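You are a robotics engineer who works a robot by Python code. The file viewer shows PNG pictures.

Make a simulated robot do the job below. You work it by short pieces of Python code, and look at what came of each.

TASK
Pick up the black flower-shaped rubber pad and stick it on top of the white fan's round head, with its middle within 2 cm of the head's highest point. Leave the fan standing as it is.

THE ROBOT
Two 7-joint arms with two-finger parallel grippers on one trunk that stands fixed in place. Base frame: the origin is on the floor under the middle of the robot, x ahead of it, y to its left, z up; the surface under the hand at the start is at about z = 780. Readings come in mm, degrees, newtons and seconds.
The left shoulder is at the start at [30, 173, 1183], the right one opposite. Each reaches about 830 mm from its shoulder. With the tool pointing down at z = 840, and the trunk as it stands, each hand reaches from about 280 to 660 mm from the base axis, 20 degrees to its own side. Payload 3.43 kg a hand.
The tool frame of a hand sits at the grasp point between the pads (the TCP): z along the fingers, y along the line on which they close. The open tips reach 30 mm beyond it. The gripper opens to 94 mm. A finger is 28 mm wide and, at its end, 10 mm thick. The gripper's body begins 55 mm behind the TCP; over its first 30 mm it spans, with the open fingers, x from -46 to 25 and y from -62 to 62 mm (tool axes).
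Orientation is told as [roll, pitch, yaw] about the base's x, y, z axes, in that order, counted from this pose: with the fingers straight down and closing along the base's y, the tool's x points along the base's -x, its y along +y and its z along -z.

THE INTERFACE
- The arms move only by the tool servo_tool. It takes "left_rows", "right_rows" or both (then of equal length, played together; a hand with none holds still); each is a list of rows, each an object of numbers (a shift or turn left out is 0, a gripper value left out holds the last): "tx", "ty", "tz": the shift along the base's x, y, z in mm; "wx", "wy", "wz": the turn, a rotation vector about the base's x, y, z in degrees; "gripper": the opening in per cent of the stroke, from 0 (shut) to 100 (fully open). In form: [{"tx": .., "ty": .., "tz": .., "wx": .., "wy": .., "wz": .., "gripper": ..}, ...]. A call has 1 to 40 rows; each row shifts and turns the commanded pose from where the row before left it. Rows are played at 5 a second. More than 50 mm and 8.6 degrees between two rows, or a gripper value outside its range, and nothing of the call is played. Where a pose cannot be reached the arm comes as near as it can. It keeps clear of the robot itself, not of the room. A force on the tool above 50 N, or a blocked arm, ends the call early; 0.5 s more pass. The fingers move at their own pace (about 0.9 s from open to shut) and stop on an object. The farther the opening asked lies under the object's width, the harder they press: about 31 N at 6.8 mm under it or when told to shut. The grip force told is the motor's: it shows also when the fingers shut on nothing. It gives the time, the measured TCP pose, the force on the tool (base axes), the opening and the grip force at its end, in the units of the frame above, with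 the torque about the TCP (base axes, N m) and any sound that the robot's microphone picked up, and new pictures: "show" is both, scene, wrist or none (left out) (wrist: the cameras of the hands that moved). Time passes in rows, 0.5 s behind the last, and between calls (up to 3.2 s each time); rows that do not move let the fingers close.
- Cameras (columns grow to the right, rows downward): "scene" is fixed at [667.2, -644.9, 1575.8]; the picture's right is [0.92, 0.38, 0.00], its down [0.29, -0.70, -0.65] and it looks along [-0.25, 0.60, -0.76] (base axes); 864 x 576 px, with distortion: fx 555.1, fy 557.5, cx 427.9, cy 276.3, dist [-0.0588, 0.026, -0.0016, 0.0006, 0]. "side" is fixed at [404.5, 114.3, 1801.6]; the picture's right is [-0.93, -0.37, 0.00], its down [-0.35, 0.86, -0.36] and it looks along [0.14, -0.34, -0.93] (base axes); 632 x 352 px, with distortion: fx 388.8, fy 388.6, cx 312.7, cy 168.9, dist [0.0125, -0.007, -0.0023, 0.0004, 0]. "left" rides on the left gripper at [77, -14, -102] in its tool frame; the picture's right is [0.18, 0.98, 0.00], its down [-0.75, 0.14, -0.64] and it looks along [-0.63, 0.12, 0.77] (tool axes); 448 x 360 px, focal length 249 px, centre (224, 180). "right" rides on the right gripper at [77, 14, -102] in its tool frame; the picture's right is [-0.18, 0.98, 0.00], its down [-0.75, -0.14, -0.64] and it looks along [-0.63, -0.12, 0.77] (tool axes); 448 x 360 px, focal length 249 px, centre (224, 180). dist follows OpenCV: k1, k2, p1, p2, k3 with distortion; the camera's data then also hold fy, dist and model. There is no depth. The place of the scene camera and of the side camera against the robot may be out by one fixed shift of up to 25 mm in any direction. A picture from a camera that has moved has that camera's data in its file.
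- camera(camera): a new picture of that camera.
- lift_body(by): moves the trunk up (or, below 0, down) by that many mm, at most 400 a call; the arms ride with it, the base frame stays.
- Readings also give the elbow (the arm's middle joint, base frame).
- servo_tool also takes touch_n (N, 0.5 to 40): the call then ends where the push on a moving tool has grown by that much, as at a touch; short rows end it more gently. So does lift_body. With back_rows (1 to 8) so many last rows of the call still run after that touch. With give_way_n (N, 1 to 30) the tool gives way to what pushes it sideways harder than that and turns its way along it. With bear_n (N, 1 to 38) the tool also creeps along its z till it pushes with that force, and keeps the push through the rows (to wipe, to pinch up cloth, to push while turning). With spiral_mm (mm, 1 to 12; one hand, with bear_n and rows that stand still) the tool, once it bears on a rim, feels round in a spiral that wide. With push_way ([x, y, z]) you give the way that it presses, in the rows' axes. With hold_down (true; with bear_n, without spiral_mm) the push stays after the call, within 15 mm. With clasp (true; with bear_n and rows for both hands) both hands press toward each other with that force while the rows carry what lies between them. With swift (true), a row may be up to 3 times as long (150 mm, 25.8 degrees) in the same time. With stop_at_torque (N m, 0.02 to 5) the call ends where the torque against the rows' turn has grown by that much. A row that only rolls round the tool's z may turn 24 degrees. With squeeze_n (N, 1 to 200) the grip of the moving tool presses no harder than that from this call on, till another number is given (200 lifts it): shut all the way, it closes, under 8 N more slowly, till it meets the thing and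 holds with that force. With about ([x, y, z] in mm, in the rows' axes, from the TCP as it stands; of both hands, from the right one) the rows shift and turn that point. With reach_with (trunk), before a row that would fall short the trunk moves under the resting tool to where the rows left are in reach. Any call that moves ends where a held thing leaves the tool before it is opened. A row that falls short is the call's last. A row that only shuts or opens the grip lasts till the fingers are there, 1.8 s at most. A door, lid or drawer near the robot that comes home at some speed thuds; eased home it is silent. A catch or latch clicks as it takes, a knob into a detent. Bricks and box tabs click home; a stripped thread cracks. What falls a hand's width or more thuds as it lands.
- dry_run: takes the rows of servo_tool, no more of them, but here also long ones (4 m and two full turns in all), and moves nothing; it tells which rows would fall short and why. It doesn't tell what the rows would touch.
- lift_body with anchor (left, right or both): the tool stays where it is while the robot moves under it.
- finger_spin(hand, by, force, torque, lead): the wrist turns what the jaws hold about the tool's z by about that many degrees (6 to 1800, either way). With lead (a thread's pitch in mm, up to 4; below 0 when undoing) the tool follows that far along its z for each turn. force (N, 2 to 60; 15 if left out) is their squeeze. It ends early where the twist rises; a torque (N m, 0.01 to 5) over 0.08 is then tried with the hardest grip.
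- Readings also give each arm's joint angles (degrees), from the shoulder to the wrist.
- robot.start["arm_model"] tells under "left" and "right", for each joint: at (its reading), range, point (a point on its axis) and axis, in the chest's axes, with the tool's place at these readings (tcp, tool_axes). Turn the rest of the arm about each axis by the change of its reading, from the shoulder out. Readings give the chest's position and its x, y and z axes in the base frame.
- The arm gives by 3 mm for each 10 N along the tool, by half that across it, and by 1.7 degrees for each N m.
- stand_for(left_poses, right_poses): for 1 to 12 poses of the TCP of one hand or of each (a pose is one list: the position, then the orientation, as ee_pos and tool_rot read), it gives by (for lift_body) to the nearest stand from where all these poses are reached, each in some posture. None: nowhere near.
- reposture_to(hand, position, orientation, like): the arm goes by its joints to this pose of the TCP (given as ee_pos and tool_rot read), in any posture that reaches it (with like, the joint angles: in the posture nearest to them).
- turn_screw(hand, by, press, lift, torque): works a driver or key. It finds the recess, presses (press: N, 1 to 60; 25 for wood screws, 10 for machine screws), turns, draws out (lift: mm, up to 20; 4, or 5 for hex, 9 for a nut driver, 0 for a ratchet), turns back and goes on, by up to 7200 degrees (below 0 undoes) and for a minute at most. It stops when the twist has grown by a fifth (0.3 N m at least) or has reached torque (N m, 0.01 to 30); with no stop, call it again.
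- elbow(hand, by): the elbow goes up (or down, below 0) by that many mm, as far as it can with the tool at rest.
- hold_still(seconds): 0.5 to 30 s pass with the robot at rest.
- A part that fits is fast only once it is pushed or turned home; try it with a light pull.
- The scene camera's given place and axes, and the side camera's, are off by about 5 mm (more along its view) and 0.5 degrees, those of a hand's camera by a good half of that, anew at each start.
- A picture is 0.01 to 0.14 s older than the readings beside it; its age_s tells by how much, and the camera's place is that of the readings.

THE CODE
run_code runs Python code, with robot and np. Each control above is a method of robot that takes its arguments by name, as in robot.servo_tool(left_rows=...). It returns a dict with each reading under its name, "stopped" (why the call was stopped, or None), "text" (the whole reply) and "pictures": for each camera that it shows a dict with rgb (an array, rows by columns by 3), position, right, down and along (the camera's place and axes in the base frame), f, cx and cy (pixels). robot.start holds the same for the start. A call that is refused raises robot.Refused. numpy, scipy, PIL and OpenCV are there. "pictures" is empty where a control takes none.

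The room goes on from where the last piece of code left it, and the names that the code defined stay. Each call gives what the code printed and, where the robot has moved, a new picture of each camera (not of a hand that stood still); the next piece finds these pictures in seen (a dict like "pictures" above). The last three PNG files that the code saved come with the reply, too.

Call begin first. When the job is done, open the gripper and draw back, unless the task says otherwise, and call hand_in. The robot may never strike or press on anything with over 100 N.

Request:
begin()

```text
The code runs in /workdir/runs/start0.
clock: 0.0
left_ee_pos: [364.7, 334.8, 1051.8]
left_tool_rot: [0.0, 0.0, -0.1]
left_wrist_force: [-0.2, 0.3, 0.3]
left_wrist_torque: [-0.03, 0.05, 0.01]
left_finger_gap: 93.9
left_grip_force: 0.1
left_joint angles: [12.8, 14.9, -8.8, 118.4, -24.8, 42.2, -3.4]
left_elbow: [141.5, 306.0, 1455.0]
right_ee_pos: [400.9, -370.5, 1062.8]
right_tool_rot: [-0.1, -0.1, 0.0]
right_wrist_force: [0.0, -0.2, 0.0]
right_wrist_torque: [-0.04, 0.0, 0.01]
right_finger_gap: 93.8
right_grip_force: 0.0
right_joint angles: [17.1, 19.5, -6.8, 106.5, -21.8, 48.1, -9.6]
right_elbow: [162.9, -316.8, 1442.4]
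trunk travel left (down, up): [-300.0, 110.0]
chest position: [-0.4, -0.3, 1183.6]
chest axes: [[1.0, 0.0, 0.0], [0.0, 1.0, 0.0], [0.0, 0.0, 1.0]]
at 0 s; pictures: scene, right, left, side
```

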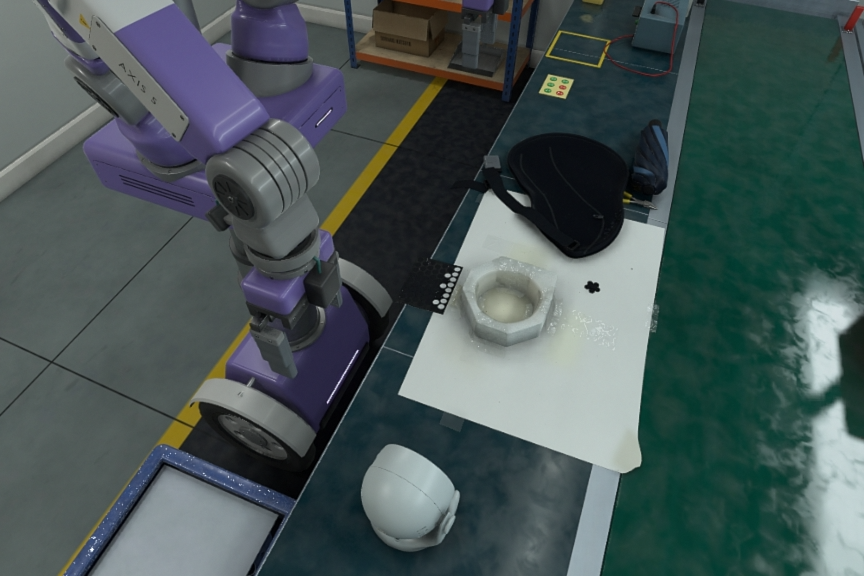

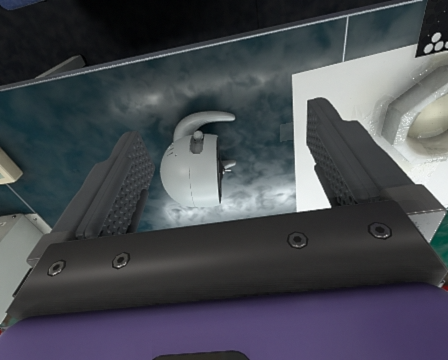

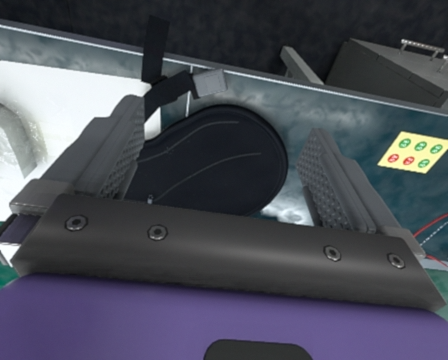

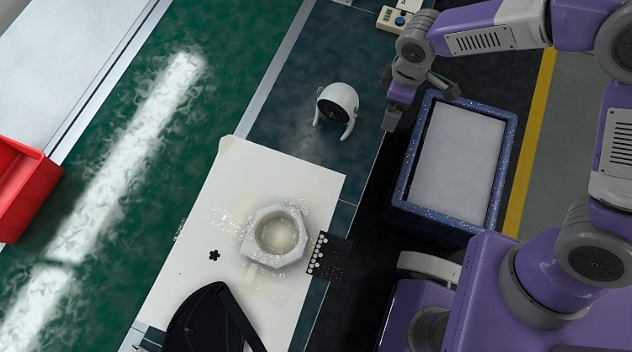

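```python
import cv2, os
from PIL import Image
S=robot.start
print(S.keys())
for k,p in S['pictures'].items():
    print(k,{a:(b if a!='rgb' else b.shape) for a,b in p.items()})
print(S['arm_model'])
def crop(p,x0,y0,x1,y1,s,name):
    im=Image.fromarray(p['rgb'].astype(np.uint8)).crop((x0,y0,x1,y1)).resize((int((x1-x0)*s),int((y1-y0)*s)),Image.BICUBIC); im.save(name)
P=S['pictures']
crop(P['scene'],330,420,490,576,6,'a.png')
crop(P['side'],290,60,390,160,8,'b.png')
crop(P['scene'],540,240,660,340,8,'c.png')
```

```text
dict_keys(['stopped', 'text', 'clock', 'left_ee_pos', 'left_tool_rot', 'left_wrist_force', 'left_wrist_torque', 'left_finger_gap', 'left_grip_force', 'left_joint angles', 'left_elbow', 'right_ee_pos', 'right_tool_rot', 'right_wrist_force', 'right_wrist_torque', 'right_finger_gap', 'right_grip_force', 'right_joint angles', 'right_elbow', 'trunk travel left (down, up)', 'chest position', 'chest axes', 'pictures', 'arm_model'])
scene {'position': array([ 667.2, -644.9, 1575.8]), 'right': array([0.9247, 0.3807, 0.    ]), 'down': array([ 0.2889, -0.7018, -0.6512]), 'along': array([-0.2479,  0.6022, -0.7589]), 'f': 555.1, 'cx': 427.9, 'cy': 276.3, 'fy': 557.5, 'dist': array([-0.0588,  0.026 , -0.0016,  0.0006,  0.    ]), 'model': 'radial', 'age_s': 0.047, 'rgb': (576, 864, 3)}
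right {'position': array([ 323.3, -355.9, 1163.7]), 'right': array([ 1.842e-01,  9.829e-01, -1.000e-04]), 'down': array([ 0.7526, -0.141 ,  0.6433]), 'along': array([ 0.6323, -0.1186, -0.7657]), 'f': 249.0, 'cx': 224.0, 'cy': 180.0, 'age_s': 0.017, 'rgb': (360, 448, 3)}
left {'position': array([ 286.8,  320.5, 1155.4]), 'right': array([-1.827e-01,  9.832e-01,  3.000e-04]), 'down': array([0.7544, 0.14  , 0.6413]), 'along': array([ 0.6306,  0.1173, -0.7673]), 'f': 249.0, 'cx': 224.0, 'cy': 180.0, 'age_s': 0.044, 'rgb': (360, 448, 3)}
side {'position': array([ 404.5,  114.3, 1801.6]), 'right': array([-0.9277, -0.3733,  0.    ]), 'down': array([-0.3477,  0.864 , -0.3641]), 'along': array([ 0.1359, -0.3378, -0.9314]), 'f': 388.8, 'cx': 312.7, 'cy': 168.9, 'fy': 388.6, 'dist': array([ 0.0125, -0.007 , -0.0023,  0.0004,  0.    ]), 'model': 'radial', 'age_s': 0.036, 'rgb': (352, 632, 3)}
{'left': {'at': [12.83, 14.85, -8.81, 118.38, -24.84, 42.22, -3.36], 'range': [[-129.0, 129.0], [-84.0, 118.0], [-147.0, 147.0], [2.0, 147.0], [-164.0, 164.0], [-115.0, 115.0], [-172.0, 172.0]], 'point': [[30.0, 119.2, -148.5], [30.0, 173.4, 0.0], [54.2, 210.7, 85.9], [142.4, 306.5, 273.6], [229.2, 326.5, 224.7], [365.0, 334.5, 74.8], [365.0, 334.5, 4.8]], 'axis': [[0.0, 0.3429, 0.9394], [-0.222, 0.9159, -0.3343], [-0.2499, -0.3849, -0.8885], [-0.3638, 0.8877, -0.2822], [-0.6708, -0.0394, 0.7406], [-0.0586, 0.9983, 0.0], [0.0001, 0.0, 1.0]], 'slides': [False, False, False, False, False, False, False], 'tcp': [365.0, 334.5, -130.2], 'tool_axes': [[-1.0, 0.0, 0.0001], [0.0, 1.0, 0.0], [-0.0001, 0.0, -1.0]]}, 'right': {'at': [17.13, 19.46, -6.83, 106.49, -21.84, 48.09, -9.6], 'range': [[-129.0, 129.0], [-84.0, 118.0], [-147.0, 147.0], [2.0, 147.0], [-164.0, 164.0], [-115.0, 115.0], [-172.0, 172.0]],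 'point': [[30.0, -119.2, -148.5], [30.0, -173.4, 0.0], [60.8, -213.6, 82.4], [163.2, -316.4, 258.9], [252.5, -344.9, 219.9], [401.1, -370.0, 84.7], [401.1, -370.0, 14.7]], 'axis': [[0.0, 0.3429, -0.9394], [0.2946, 0.8977, 0.3277], [0.3184, -0.4155, 0.852], [0.3997, 0.8739, 0.2768], [0.7339, -0.1241, -0.6679], [0.1667, 0.986, 0.0], [0.0001, 0.0, -1.0]], 'slides': [False, False, False, False, False, False, False], 'tcp': [401.1, -370.0, -120.3], 'tool_axes': [[-1.0, -0.0001, -0.0001], [-0.0001, 1.0, 0.0], [0.0001, 0.0, -1.0]]}}
at 0 s; pictures: a.png, b.png, c.png
```

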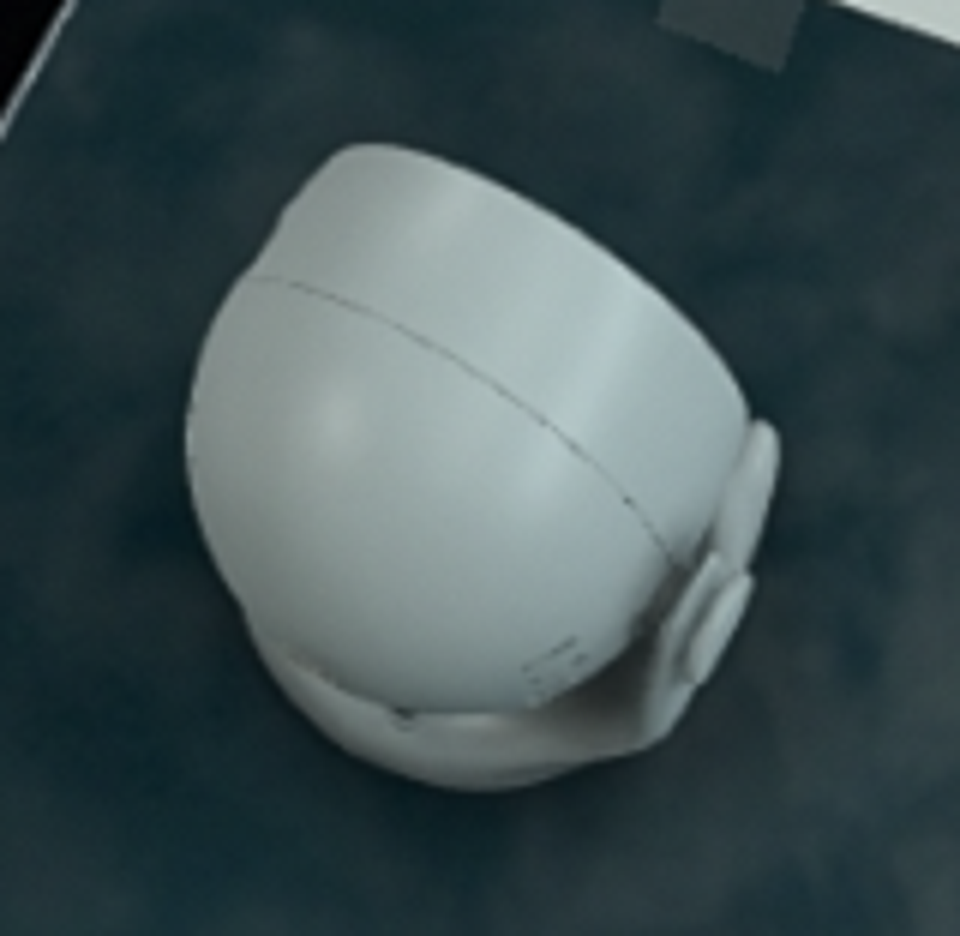

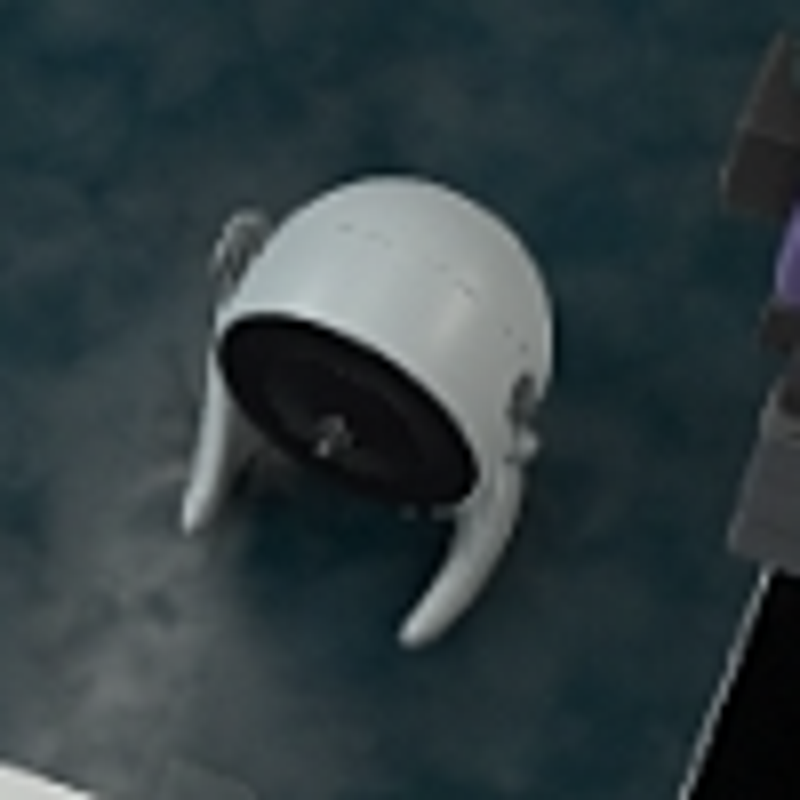

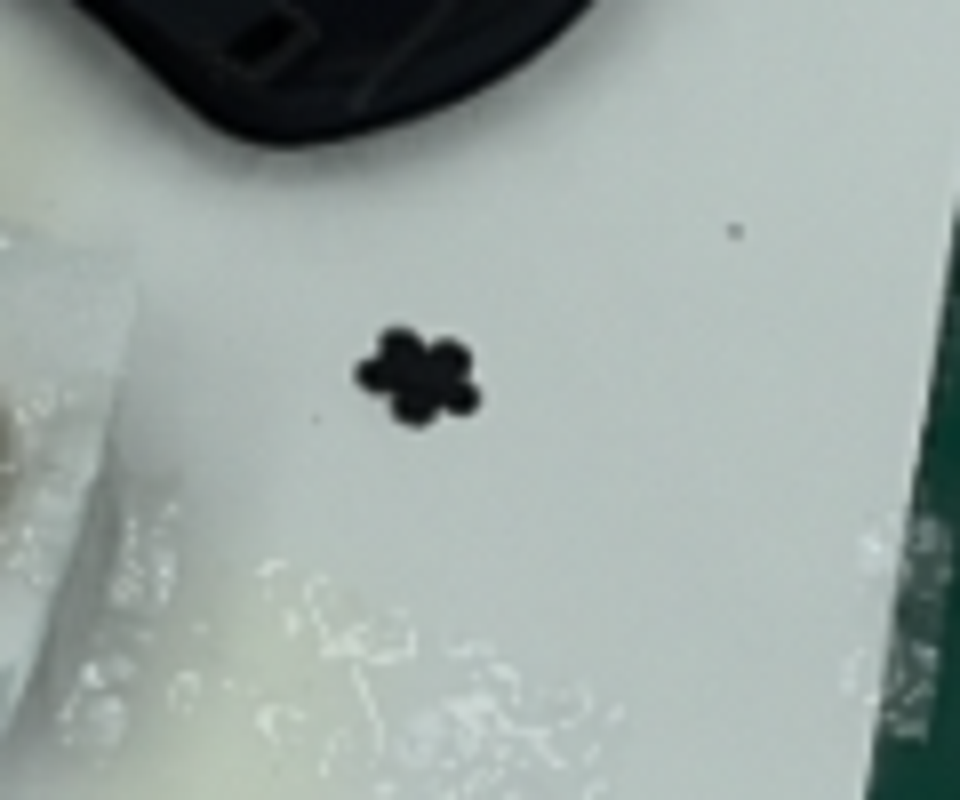

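```python
def ray(p,u,v):
    fx=p['f']; fy=p.get('fy',fx)
    K=np.array([[fx,0,p['cx']],[0,fy,p['cy']],[0,0,1.]])
    d=p.get('dist',np.zeros(5))
    xy=cv2.undistortPoints(np.array([[[u,v]]],float),K,np.array(d,float))[0,0]
    r=np.array(p['right'])*xy[0]+np.array(p['down'])*xy[1]+np.array(p['along'])
    return np.array(p['position'],float), r/np.linalg.norm(r)
def onz(p,u,v,z):
    o,r=ray(p,u,v); return o+r*(z-o[2])/r[2]
def tri(obs):
    A=np.zeros((3,3));b=np.zeros(3);rs=[]
    for p,u,v in obs:
        o,r=ray(p,u,v);M=np.eye(3)-np.outer(r,r);A+=M;b+=M@o;rs.append((o,M))
    x=np.linalg.solve(A,b)
    return x,[round(float(np.linalg.norm(M@(x-o))),1) for o,M in rs]
def proj(p,X):
    X=np.atleast_2d(np.array(X,float))-np.array(p['position'])
    c=np.stack([X@p['right'],X@p['down'],X@p['along']],1)
    fx=p['f']; fy=p.get('fy',fx)
    K=np.array([[fx,0,p['cx']],[0,fy,p['cy']],[0,0,1.]])
    d=np.array(p.get('dist',np.zeros(5)),float)
    uv,_=cv2.projectPoints(c,np.zeros(3),np.zeros(3),K,d)
    return uv[:,0,:]
def blob(p,x0,y0,x1,y1,th=80):
    g=p['rgb'][y0:y1,x0:x1].astype(float).mean(2)
    m=g<th; ys,xs=np.nonzero(m); return xs.mean()+x0,ys.mean()+y0,m.sum()
a=blob(P['scene'],578,275,606,300);b=blob(P['side'],203,244,226,266)
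print(a,b)
print(tri([(P['scene'],a[0],a[1]),(P['side'],b[0],b[1])]))
print(onz(P['scene'],a[0],a[1],780),onz(P['side'],b[0],b[1],780))
print(tri([(P['scene'],407,493),(P['side'],338,101),(P['right'],194,170)]))
# paper corner
print(tri([(P['scene'],399,394),(P['side'],346,175),(P['right'],292.5,74)]))
for k,uv in [('scene',(399,394)),('side',(346,175)),('right',(292.5,74))]: print(onz(P[k],*uv,780))
crop(P['right'],140,90,260,220,7,'a.png')
crop(P['side'],190,230,240,280,14,'b.png')
```

```text
(np.float64(592.1896551724138), np.float64(286.8103448275862), np.int64(116)) (np.float64(214.0), np.float64(254.88888888888889), np.int64(72))
(array([698.50196024,  63.40414498, 796.66793306]), [1.7, 1.7])
[700.77193359  79.36594104 780.        ] [701.67678321  62.17489862 780.        ]
(array([ 546.91756077, -435.59547907,  869.64595147]), [7.9, 3.9, 9.8])
(array([ 458.83046041, -271.62332332,  787.05412116]), [7.6, 0.9, 8.1])
[ 458.68449548 -260.2141785   780.        ]
[ 460.08733912 -274.00173783  780.        ]
[ 457.12840054 -277.71912363  780.        ]
at 0 s; pictures: a.png, b.png
```

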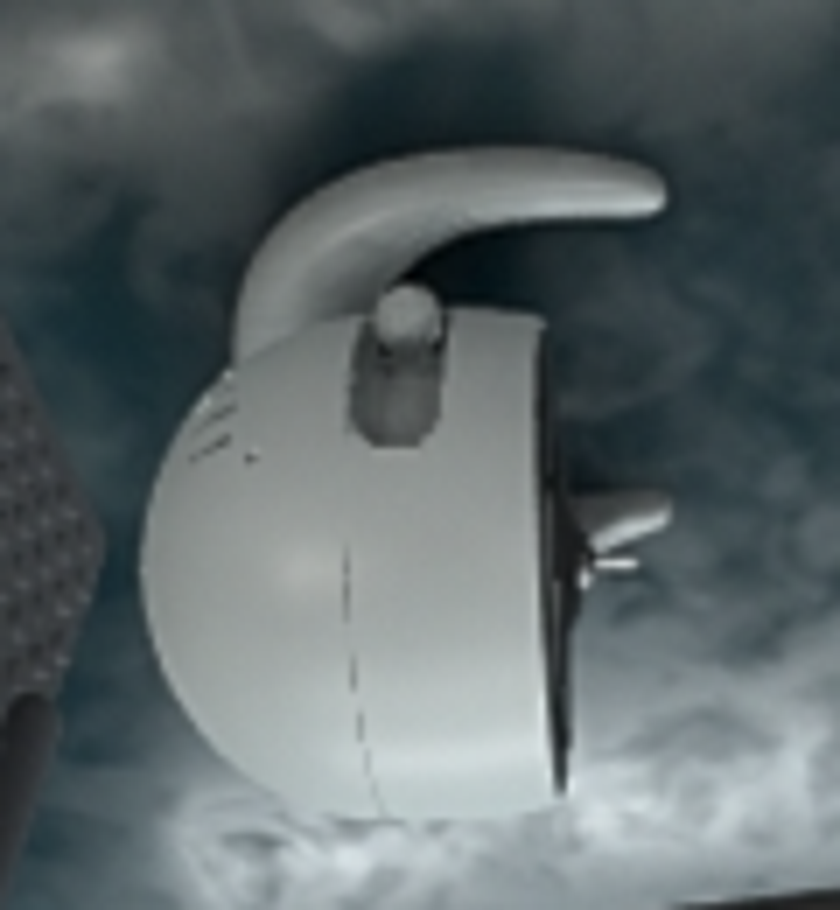

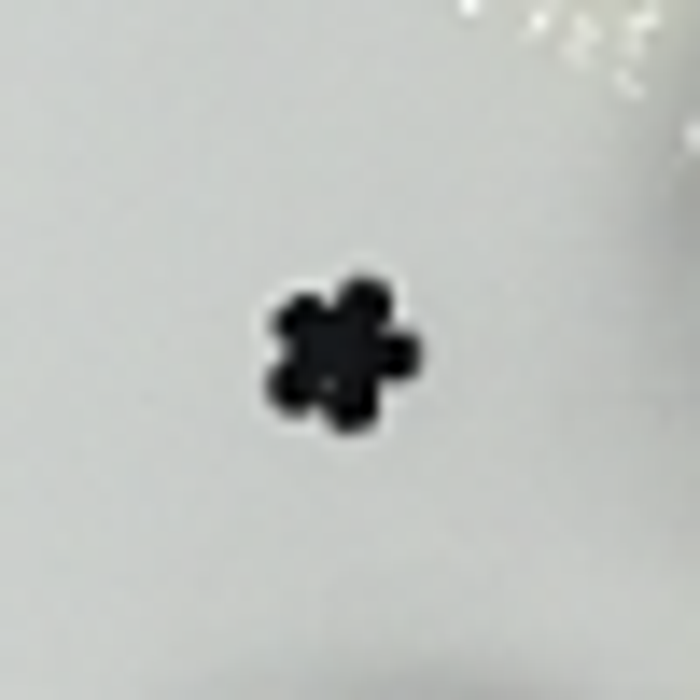

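```python
from scipy.spatial.transform import Rotation as Rot
for yaw in [0,20,40,60]:
    for pitch in [0,-10]:
        try:
            r=robot.stand_for(right_poses=[[700,62,808,0,pitch,yaw],[700,62,900,0,pitch,yaw],[547,-435,950,0,0,0]])
            print(yaw,pitch,r['text'])
        except Exception as e: print(yaw,pitch,e)
r=robot.stand_for(left_poses=[[700,62,808,0,0,0]]);print(r)
```

```text
0 0 by: None
0 -10 by: None
20 0 by: None
20 -10 by: None
40 0 by: None
40 -10 by: None
60 0 by: None
60 -10 by: None
{'stopped': None, 'text': 'by: None', 'by': None, 'pictures': {}}
at 0 s; pictures: scene, side
```

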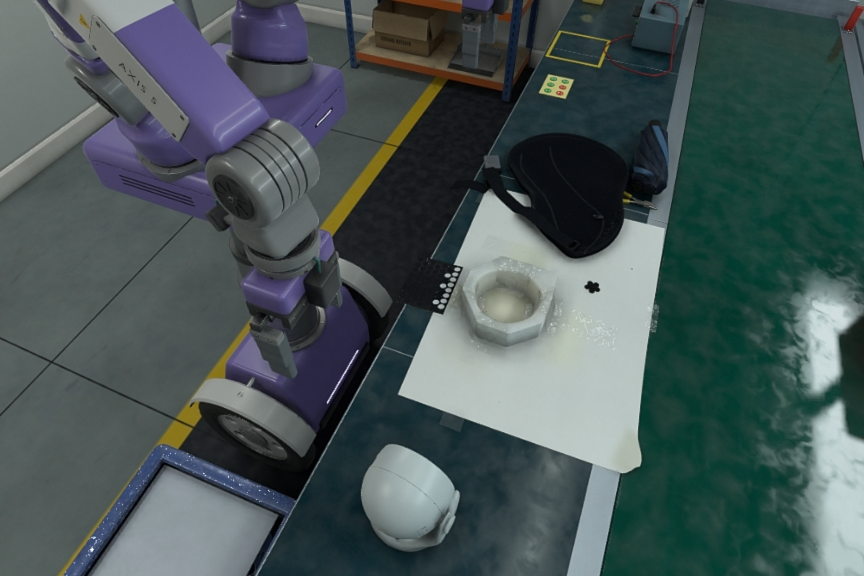

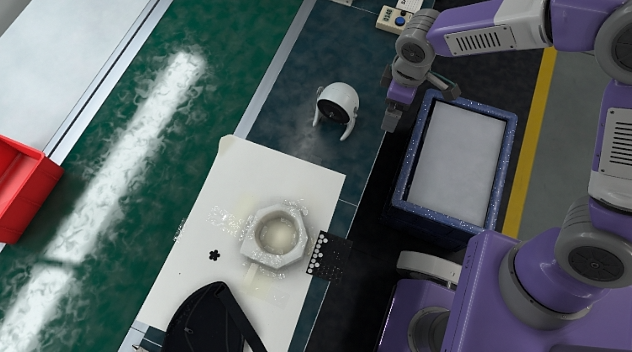

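```python
R0=np.diag([-1.,1,-1])
def Rof(rpy): return Rot.from_euler('xyz',rpy,degrees=True).as_matrix()@R0
def rpyof(R): return Rot.from_matrix(R@R0.T).as_euler('xyz',degrees=True)
ST=dict(S)
def upd(r):
    for k,v in r.items():
        if k not in('pictures',): ST[k]=v
    return r
def pose(h='right'): return np.array(ST[h+'_ee_pos'],float),Rof(ST[h+'_tool_rot'])
def mkrows(p0,Ra,p1,Rb,step=30,astep=6,grip=None):
    d=np.array(p1,float)-p0; w=Rot.from_matrix(Rb@Ra.T).as_rotvec(degrees=True)
    n=int(max(1,np.ceil(np.linalg.norm(d)/step),np.ceil(np.linalg.norm(w)/astep)))
    rows=[]
    for i in range(n):
        r=dict(tx=d[0]/n,ty=d[1]/n,tz=d[2]/n,wx=w[0]/n,wy=w[1]/n,wz=w[2]/n)
        r={k:float(v) for k,v in r.items()}
        if grip is not None: r['gripper']=grip
        rows.append(r)
    return rows
def brief(r,h='right'):
    print('stop',r.get('stopped'),'pos',r[h+'_ee_pos'],'rot',r[h+'_tool_rot'],'F',r[h+'_wrist_force'],'gap',r[h+'_finger_gap'],'gf',r[h+'_grip_force'],'q',r[h+'_joint angles'])
def go(p,R=None,h='right',step=30,astep=6,grip=None,dry=False,**kw):
    p0,Ra=pose(h)
    if R is None: R=Ra
    R=np.array(R,float)
    if R.shape==(3,): R=Rof(R)
    rows=mkrows(p0,Ra,p,R,step,astep,grip)
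    if dry:
        r=robot.dry_run(**{h+'_rows':rows}); print(r['text']); return r
    r=upd(robot.servo_tool(**{h+'_rows':rows},**kw)); brief(r,h); return r
def cam(n):
    r=robot.camera(camera=n); return r['pictures'][n]
for hnd in ['right','left']:
  for tilt in [15,20,25,30,35]:
    yaw=19 if hnd=='right' else -9
    R=Rof([0,-tilt,yaw]); p=np.array([700,62,781])-R[:,2]*30+[0,0,14*np.sin(np.radians(tilt))]
    r=robot.stand_for(**{hnd+'_poses':[list(map(float,p))+[0,-tilt,yaw]]}); print(hnd,tilt,p.round(),r['text'])
go([510,-425,1020],[0,0,0],dry=True)
r=go([510,-425,1020],[0,0,0])
FV=[P['right'],cam('right')]
```

```text
right 15 [693.  59. 814.] by: None
right 20 [690.  59. 814.] by: None
right 25 [688.  58. 814.] by: None
right 30 [686.  57. 814.] by: -200.0
right 35 [684.  56. 814.] by: -200.0
left 15 [692.  63. 814.] by: None
left 20 [690.  64. 814.] by: None
left 25 [687.  64. 814.] by: -200.0
left 30 [685.  64. 814.] by: -200.0
left 35 [683.  65. 814.] by: -200.0
every row is in reach
stop None pos [510.8, -423.4, 1019.0] rot [0.0, 0.0, 0.0] F [0.4, 0.1, 0.5] gap 93.8 gf 0.1 q [21.8, 42.6, -5.0, 71.6, -17.2, 58.4, -17.1]
at 2 s; pictures: scene, right, side
```

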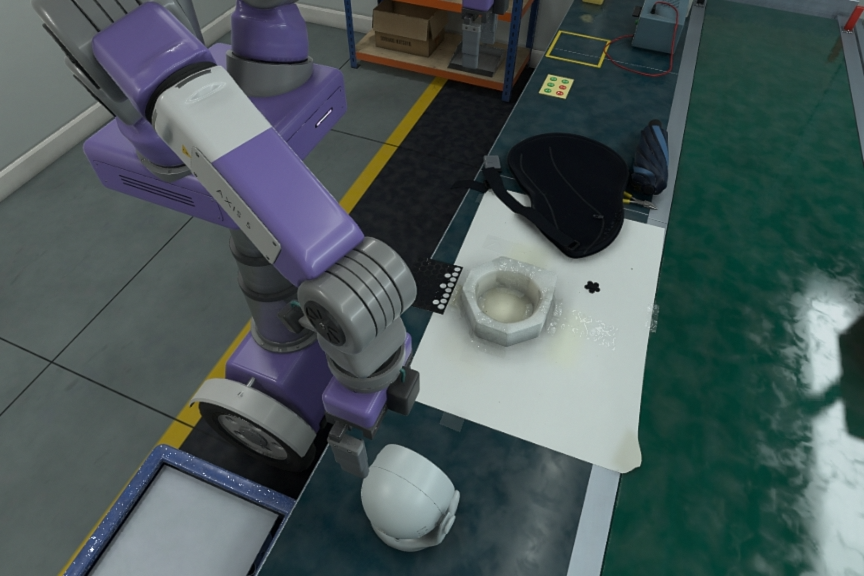

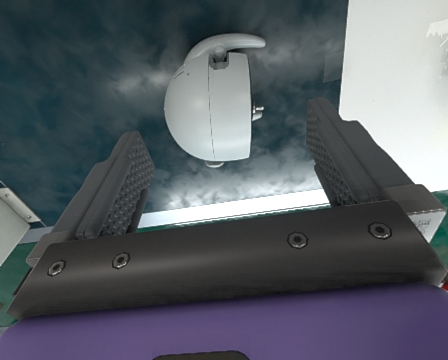

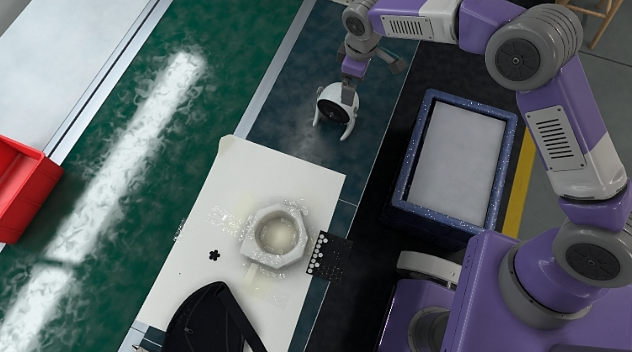

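```python
r=go([440,-445,975],[0,-30,0]); FV.append(cam('right'))
r=go([430,-445,945],[0,-42,0]); FV.append(cam('right'))
def big(p,box,s): 
    return Image.fromarray(p['rgb']).crop(box).resize((int((box[2]-box[0])*s),int((box[3]-box[1])*s)),Image.BICUBIC)
big(FV[1],(140,20,300,190),5).save('a.png')
big(FV[2],(120,30,320,230),4.5).save('b.png')
big(FV[3],(120,30,320,230),4.5).save('c.png')
```

```text
stop None pos [438.2, -445.0, 975.2] rot [0.1, -29.9, 0.0] F [-0.1, -0.1, -0.1] gap 93.8 gf 0.0 q [53.4, 29.2, 15.6, 110.7, -8.7, 6.2, -39.2]
stop None pos [430.7, -445.7, 944.9] rot [0.0, -42.1, 0.1] F [0.2, 0.2, 0.5] gap 93.8 gf 0.0 q [75.2, 38.4, 34.8, 116.1, -16.0, -9.7, -45.4]
at 4 s; pictures: scene, right, side, a.png, b.png, c.png
```

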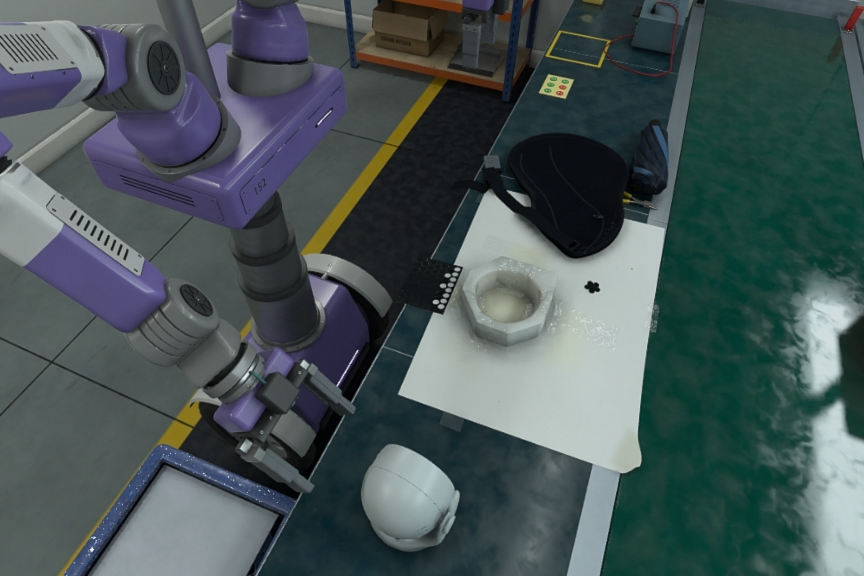

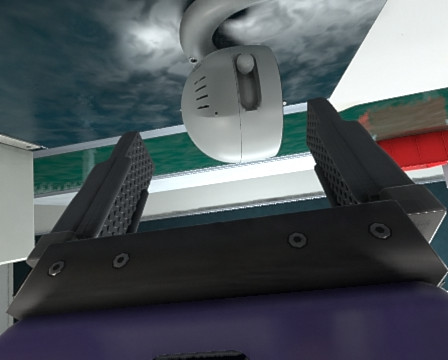

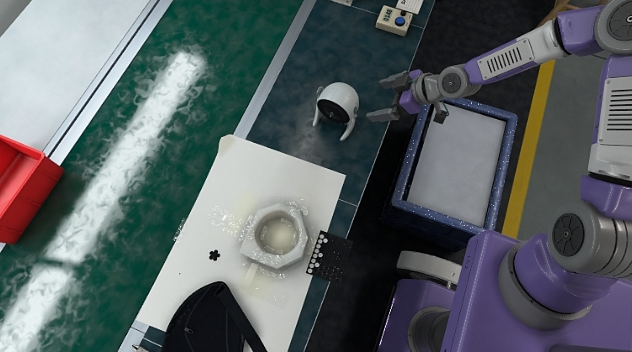

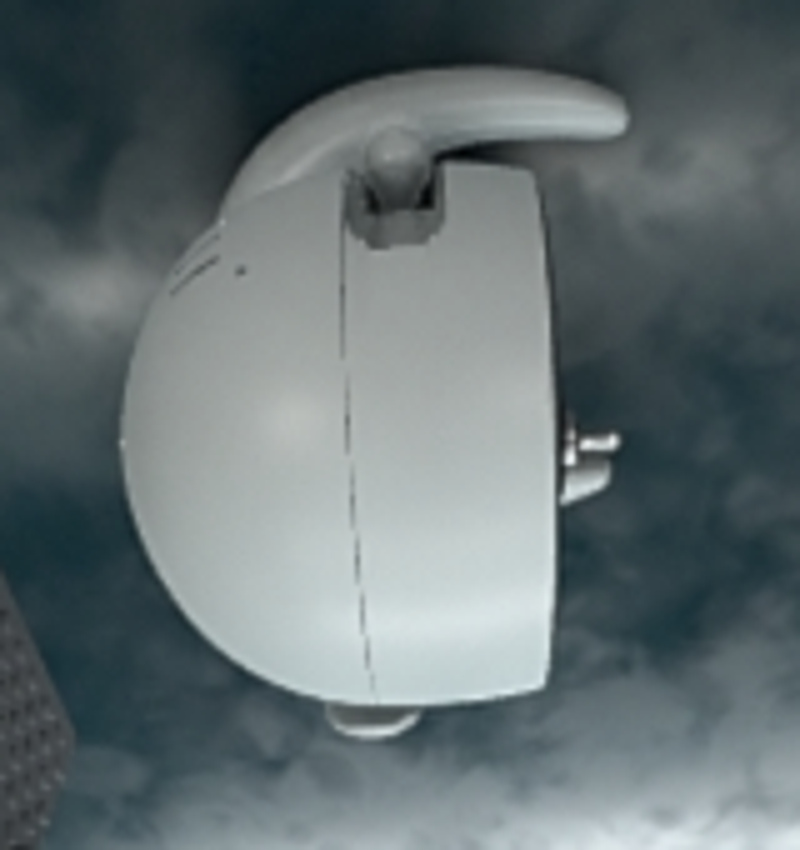

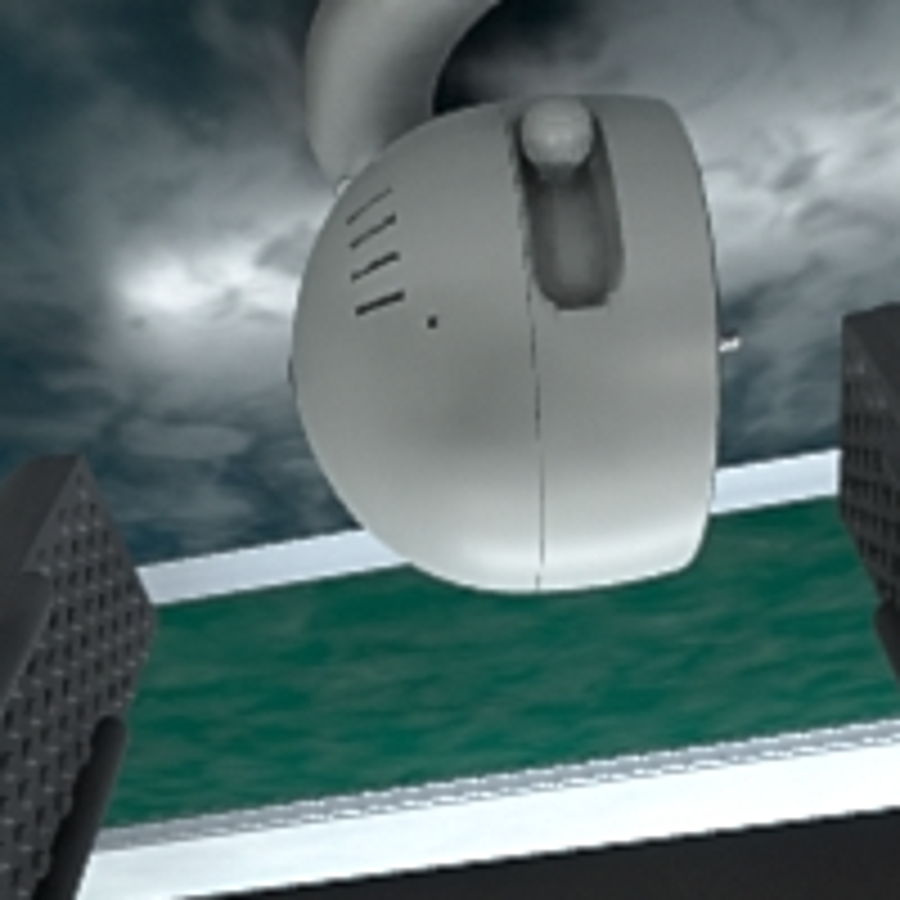

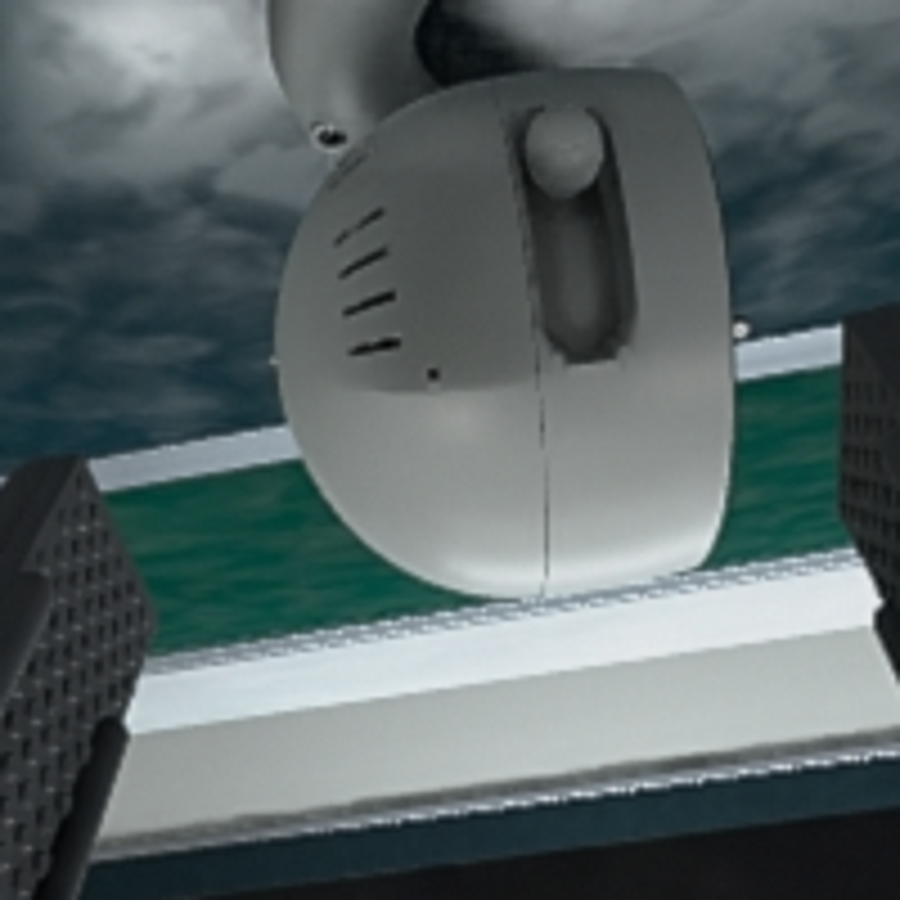

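```python
def c0(x,y): return (FV[0],140+x/7-.5,90+y/7-.5)
def c1(x,y): return (FV[1],140+x/5-.5,20+y/5-.5)
def c2(x,y): return (FV[2],120+x/4.5-.5,30+y/4.5-.5)
def c3(x,y): return (FV[3],120+x/4.5-.5,30+y/4.5-.5)
print('dot',tri([c0(252,458),c1(241,271),c2(433,322),c3(433,374)]))
sp=tri([c0(632,564),c1(613,441),c2(735,344),c3(741,328)]);print('spindle',sp)
bp=tri([c1(122,443),c2(291,372),c3(273,360)]);print('back',bp)
print('knob',tri([c0(408,317),c1(397,156),c2(557,132),c3(563,150)]))
print('foot tip',tri([c0(662,192),c1(625,113)]), tri([c0(668,507),c1(608,472)]))
ax=sp[0]-bp[0];ax/=np.linalg.norm(ax);print(ax)
# silhouettes: distance of ray from the axis and axial coordinate
def sil(o):
    p,u,v=o;O,r=ray(p,u,v)
    A=np.stack([r,-ax],1);t=np.linalg.lstsq(A,bp[0]-O,rcond=None)[0]
    X=O+r*t[0];Y=bp[0]+ax*t[1];return round(t[1],1),round(np.linalg.norm(X-Y),1),X.round(1)
for o in [c3(400,568),c3(450,590),c3(500,598),c3(545,597),c3(620,586),c3(700,568),c2(420,568),c2(480,587),c2(540,591),c2(620,586),c2(690,568),c1(300,695),c1(375,705),c1(460,701),c1(545,686),c3(495,80),c3(570,68),c3(665,74),c2(510,101),c2(600,94),c2(665,100)]: print(sil(o))
```

```text
dot (array([ 496.39970639, -454.17282423,  884.40421159]), [1.9, 1.1, 1.6, 0.6])
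spindle (array([ 551.88863611, -389.43538749,  862.03203448]), [2.2, 1.2, 1.5, 1.0])
back (array([ 532.697649  , -493.39585027,  859.76908789]), [1.8, 2.2, 1.6])
knob (array([ 490.45919956, -425.0844914 ,  850.0237208 ]), [1.9, 1.0, 1.2, 0.7])
foot tip (array([ 503.26606958, -373.74248953,  790.8274804 ]), [0.6, 0.6]) (array([ 593.10258297, -386.13557977,  789.28357417]), [0.2, 0.2])
[0.18149023 0.98315986 0.02140081]
(np.float64(23.6), np.float64(46.1), array([ 548.1, -473.2,  904.9]))
(np.float64(34.3), np.float64(52.0), array([ 550.3, -462.9,  911.2]))
(np.float64(45.4), np.float64(54.9), array([ 552.3, -452.1,  914.3]))
(np.float64(55.6), np.float64(55.6), array([ 554.2, -442.1,  915.2]))
(np.float64(72.9), np.float64(54.6), array([ 557.3, -425. ,  914.6]))
(np.float64(91.7), np.float64(52.2), array([ 560.7, -406.4,  912.6]))
(np.float64(29.2), np.float64(48.8), array([ 559.1, -469.5,  904.1]))
(np.float64(43.3), np.float64(54.1), array([ 563. , -456. ,  909.6]))
(np.float64(57.7), np.float64(55.8), array([ 566. , -442. ,  911.6]))
(np.float64(77.1), np.float64(55.6), array([ 569.5, -422.9,  911.9]))
(np.float64(94.5), np.float64(52.2), array([ 571.8, -405.6,  908.9]))
(np.float64(37.2), np.float64(54.4), array([ 583.2, -465.6,  891.7]))
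(np.float64(53.9), np.float64(56.5), array([ 587.7, -449.5,  893.6]))
(np.float64(72.7), np.float64(55.4), array([ 590.3, -430.8,  893.2]))
(np.float64(91.5), np.float64(52.0), array([ 591.3, -411.8,  891.1]))
(np.float64(51.5), np.float64(53.1), array([ 511.2, -436.1,  818.2]))
(np.float64(66.7), np.float64(54.4), array([ 512.9, -421. ,  817.7]))
(np.float64(86.3), np.float64(52.2), array([ 518.1, -402.1,  819.5]))
(np.float64(54.0), np.float64(53.6), array([ 503.6, -432.3,  824.9]))
(np.float64(73.5), np.float64(54.3), array([ 506.5, -413.1,  825. ]))
(np.float64(87.8), np.float64(52.8), array([ 510.4, -399.3,  826.1]))
at 4 s; pictures: none, as the robot has not moved
```

```python
TOP=np.array([544,-433.5,916.])
r=go([440,-400,1020],[0,-25,0])
r=go([540,-120,1020],[0,-20,15])
r=upd(robot.lift_body(by=-190,anchor='both'));print(r['text'])
```

```text
stop None pos [441.5, -398.2, 1023.1] rot [-0.1, -24.9, -0.2] F [-0.6, -0.1, 0.1] gap 93.8 gf 0.0 q [28.6, 21.2, -3.9, 114.4, -5.4, 12.9, -31.1]
stop None pos [538.3, -117.1, 1016.3] rot [0.1, -20.0, 15.1] F [-0.2, -0.3, -0.5] gap 93.8 gf 0.0 q [-20.1, 41.3, -19.3, 102.5, -10.1, 20.3, -2.2]
clock: 11.1
left_ee_pos: [365.4, 334.0, 1053.4]
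left_tool_rot: [0.0, 0.0, -0.1]
left_wrist_force: [-0.2, -0.6, -1.1]
left_wrist_torque: [0.02, 0.02, -0.02]
left_finger_gap: 93.9
left_grip_force: 0.0
left_joint angles: [4.1, 1.0, -6.3, 99.2, -20.2, 76.9, -6.2]
left_elbow: [70.1, 292.4, 1297.2]
right_ee_pos: [538.5, -118.0, 1017.8]
right_tool_rot: [0.1, -20.0, 15.1]
right_wrist_force: [-0.8, -0.9, 0.2]
right_wrist_torque: [0.01, -0.01, 0.0]
right_finger_gap: 93.8
right_grip_force: 0.2
right_joint angles: [-28.6, 25.9, -20.3, 88.9, -11.2, 50.5, -1.1]
right_elbow: [183.8, -199.0, 1277.3]
trunk travel left (down, up): [-110.0, 300.0]
chest position: [-0.2, 0.9, 993.3]
chest axes: [[1.0, 0.0, 0.0], [0.0, 1.0, 0.0], [0.0, 0.0, 1.0]]
at 11 s; pictures: scene, right, side
```

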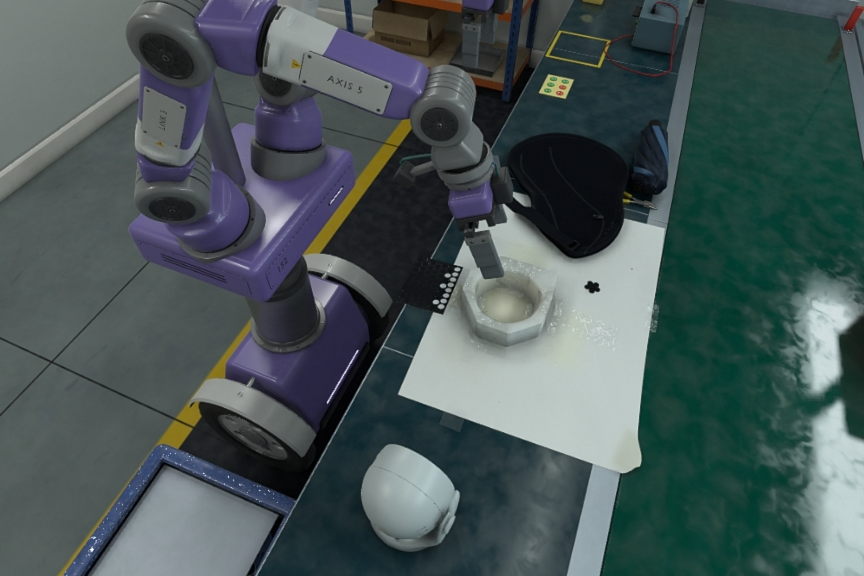

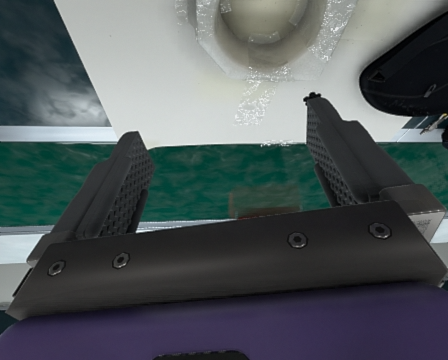

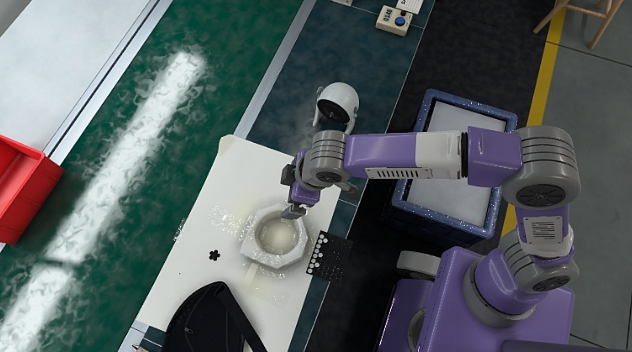

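```python
PV=[seen['right']]
go([540,-30,980],[0,-5,20],dry=True)
r=go([540,-30,980],[0,-5,20]); PV.append(cam('right'))
go([620,25,920],[0,-15,20],dry=True)
big(PV[1],(0,0,448,240),3).save('a.png')
big(P['scene'],(440,235,580,365),7).save('b.png')
big(P['side'],(225,185,325,285),9).save('c.png')
```

```text
every row is in reach
stop None pos [541.1, -29.2, 975.9] rot [-0.2, -4.8, 19.8] F [-0.9, -0.1, 0.0] gap 93.8 gf 0.1 q [-30.8, 43.3, -16.4, 71.3, -8.4, 68.4, 1.1]
every row is in reach
at 12 s; pictures: scene, right, side, a.png, b.png, c.png
```

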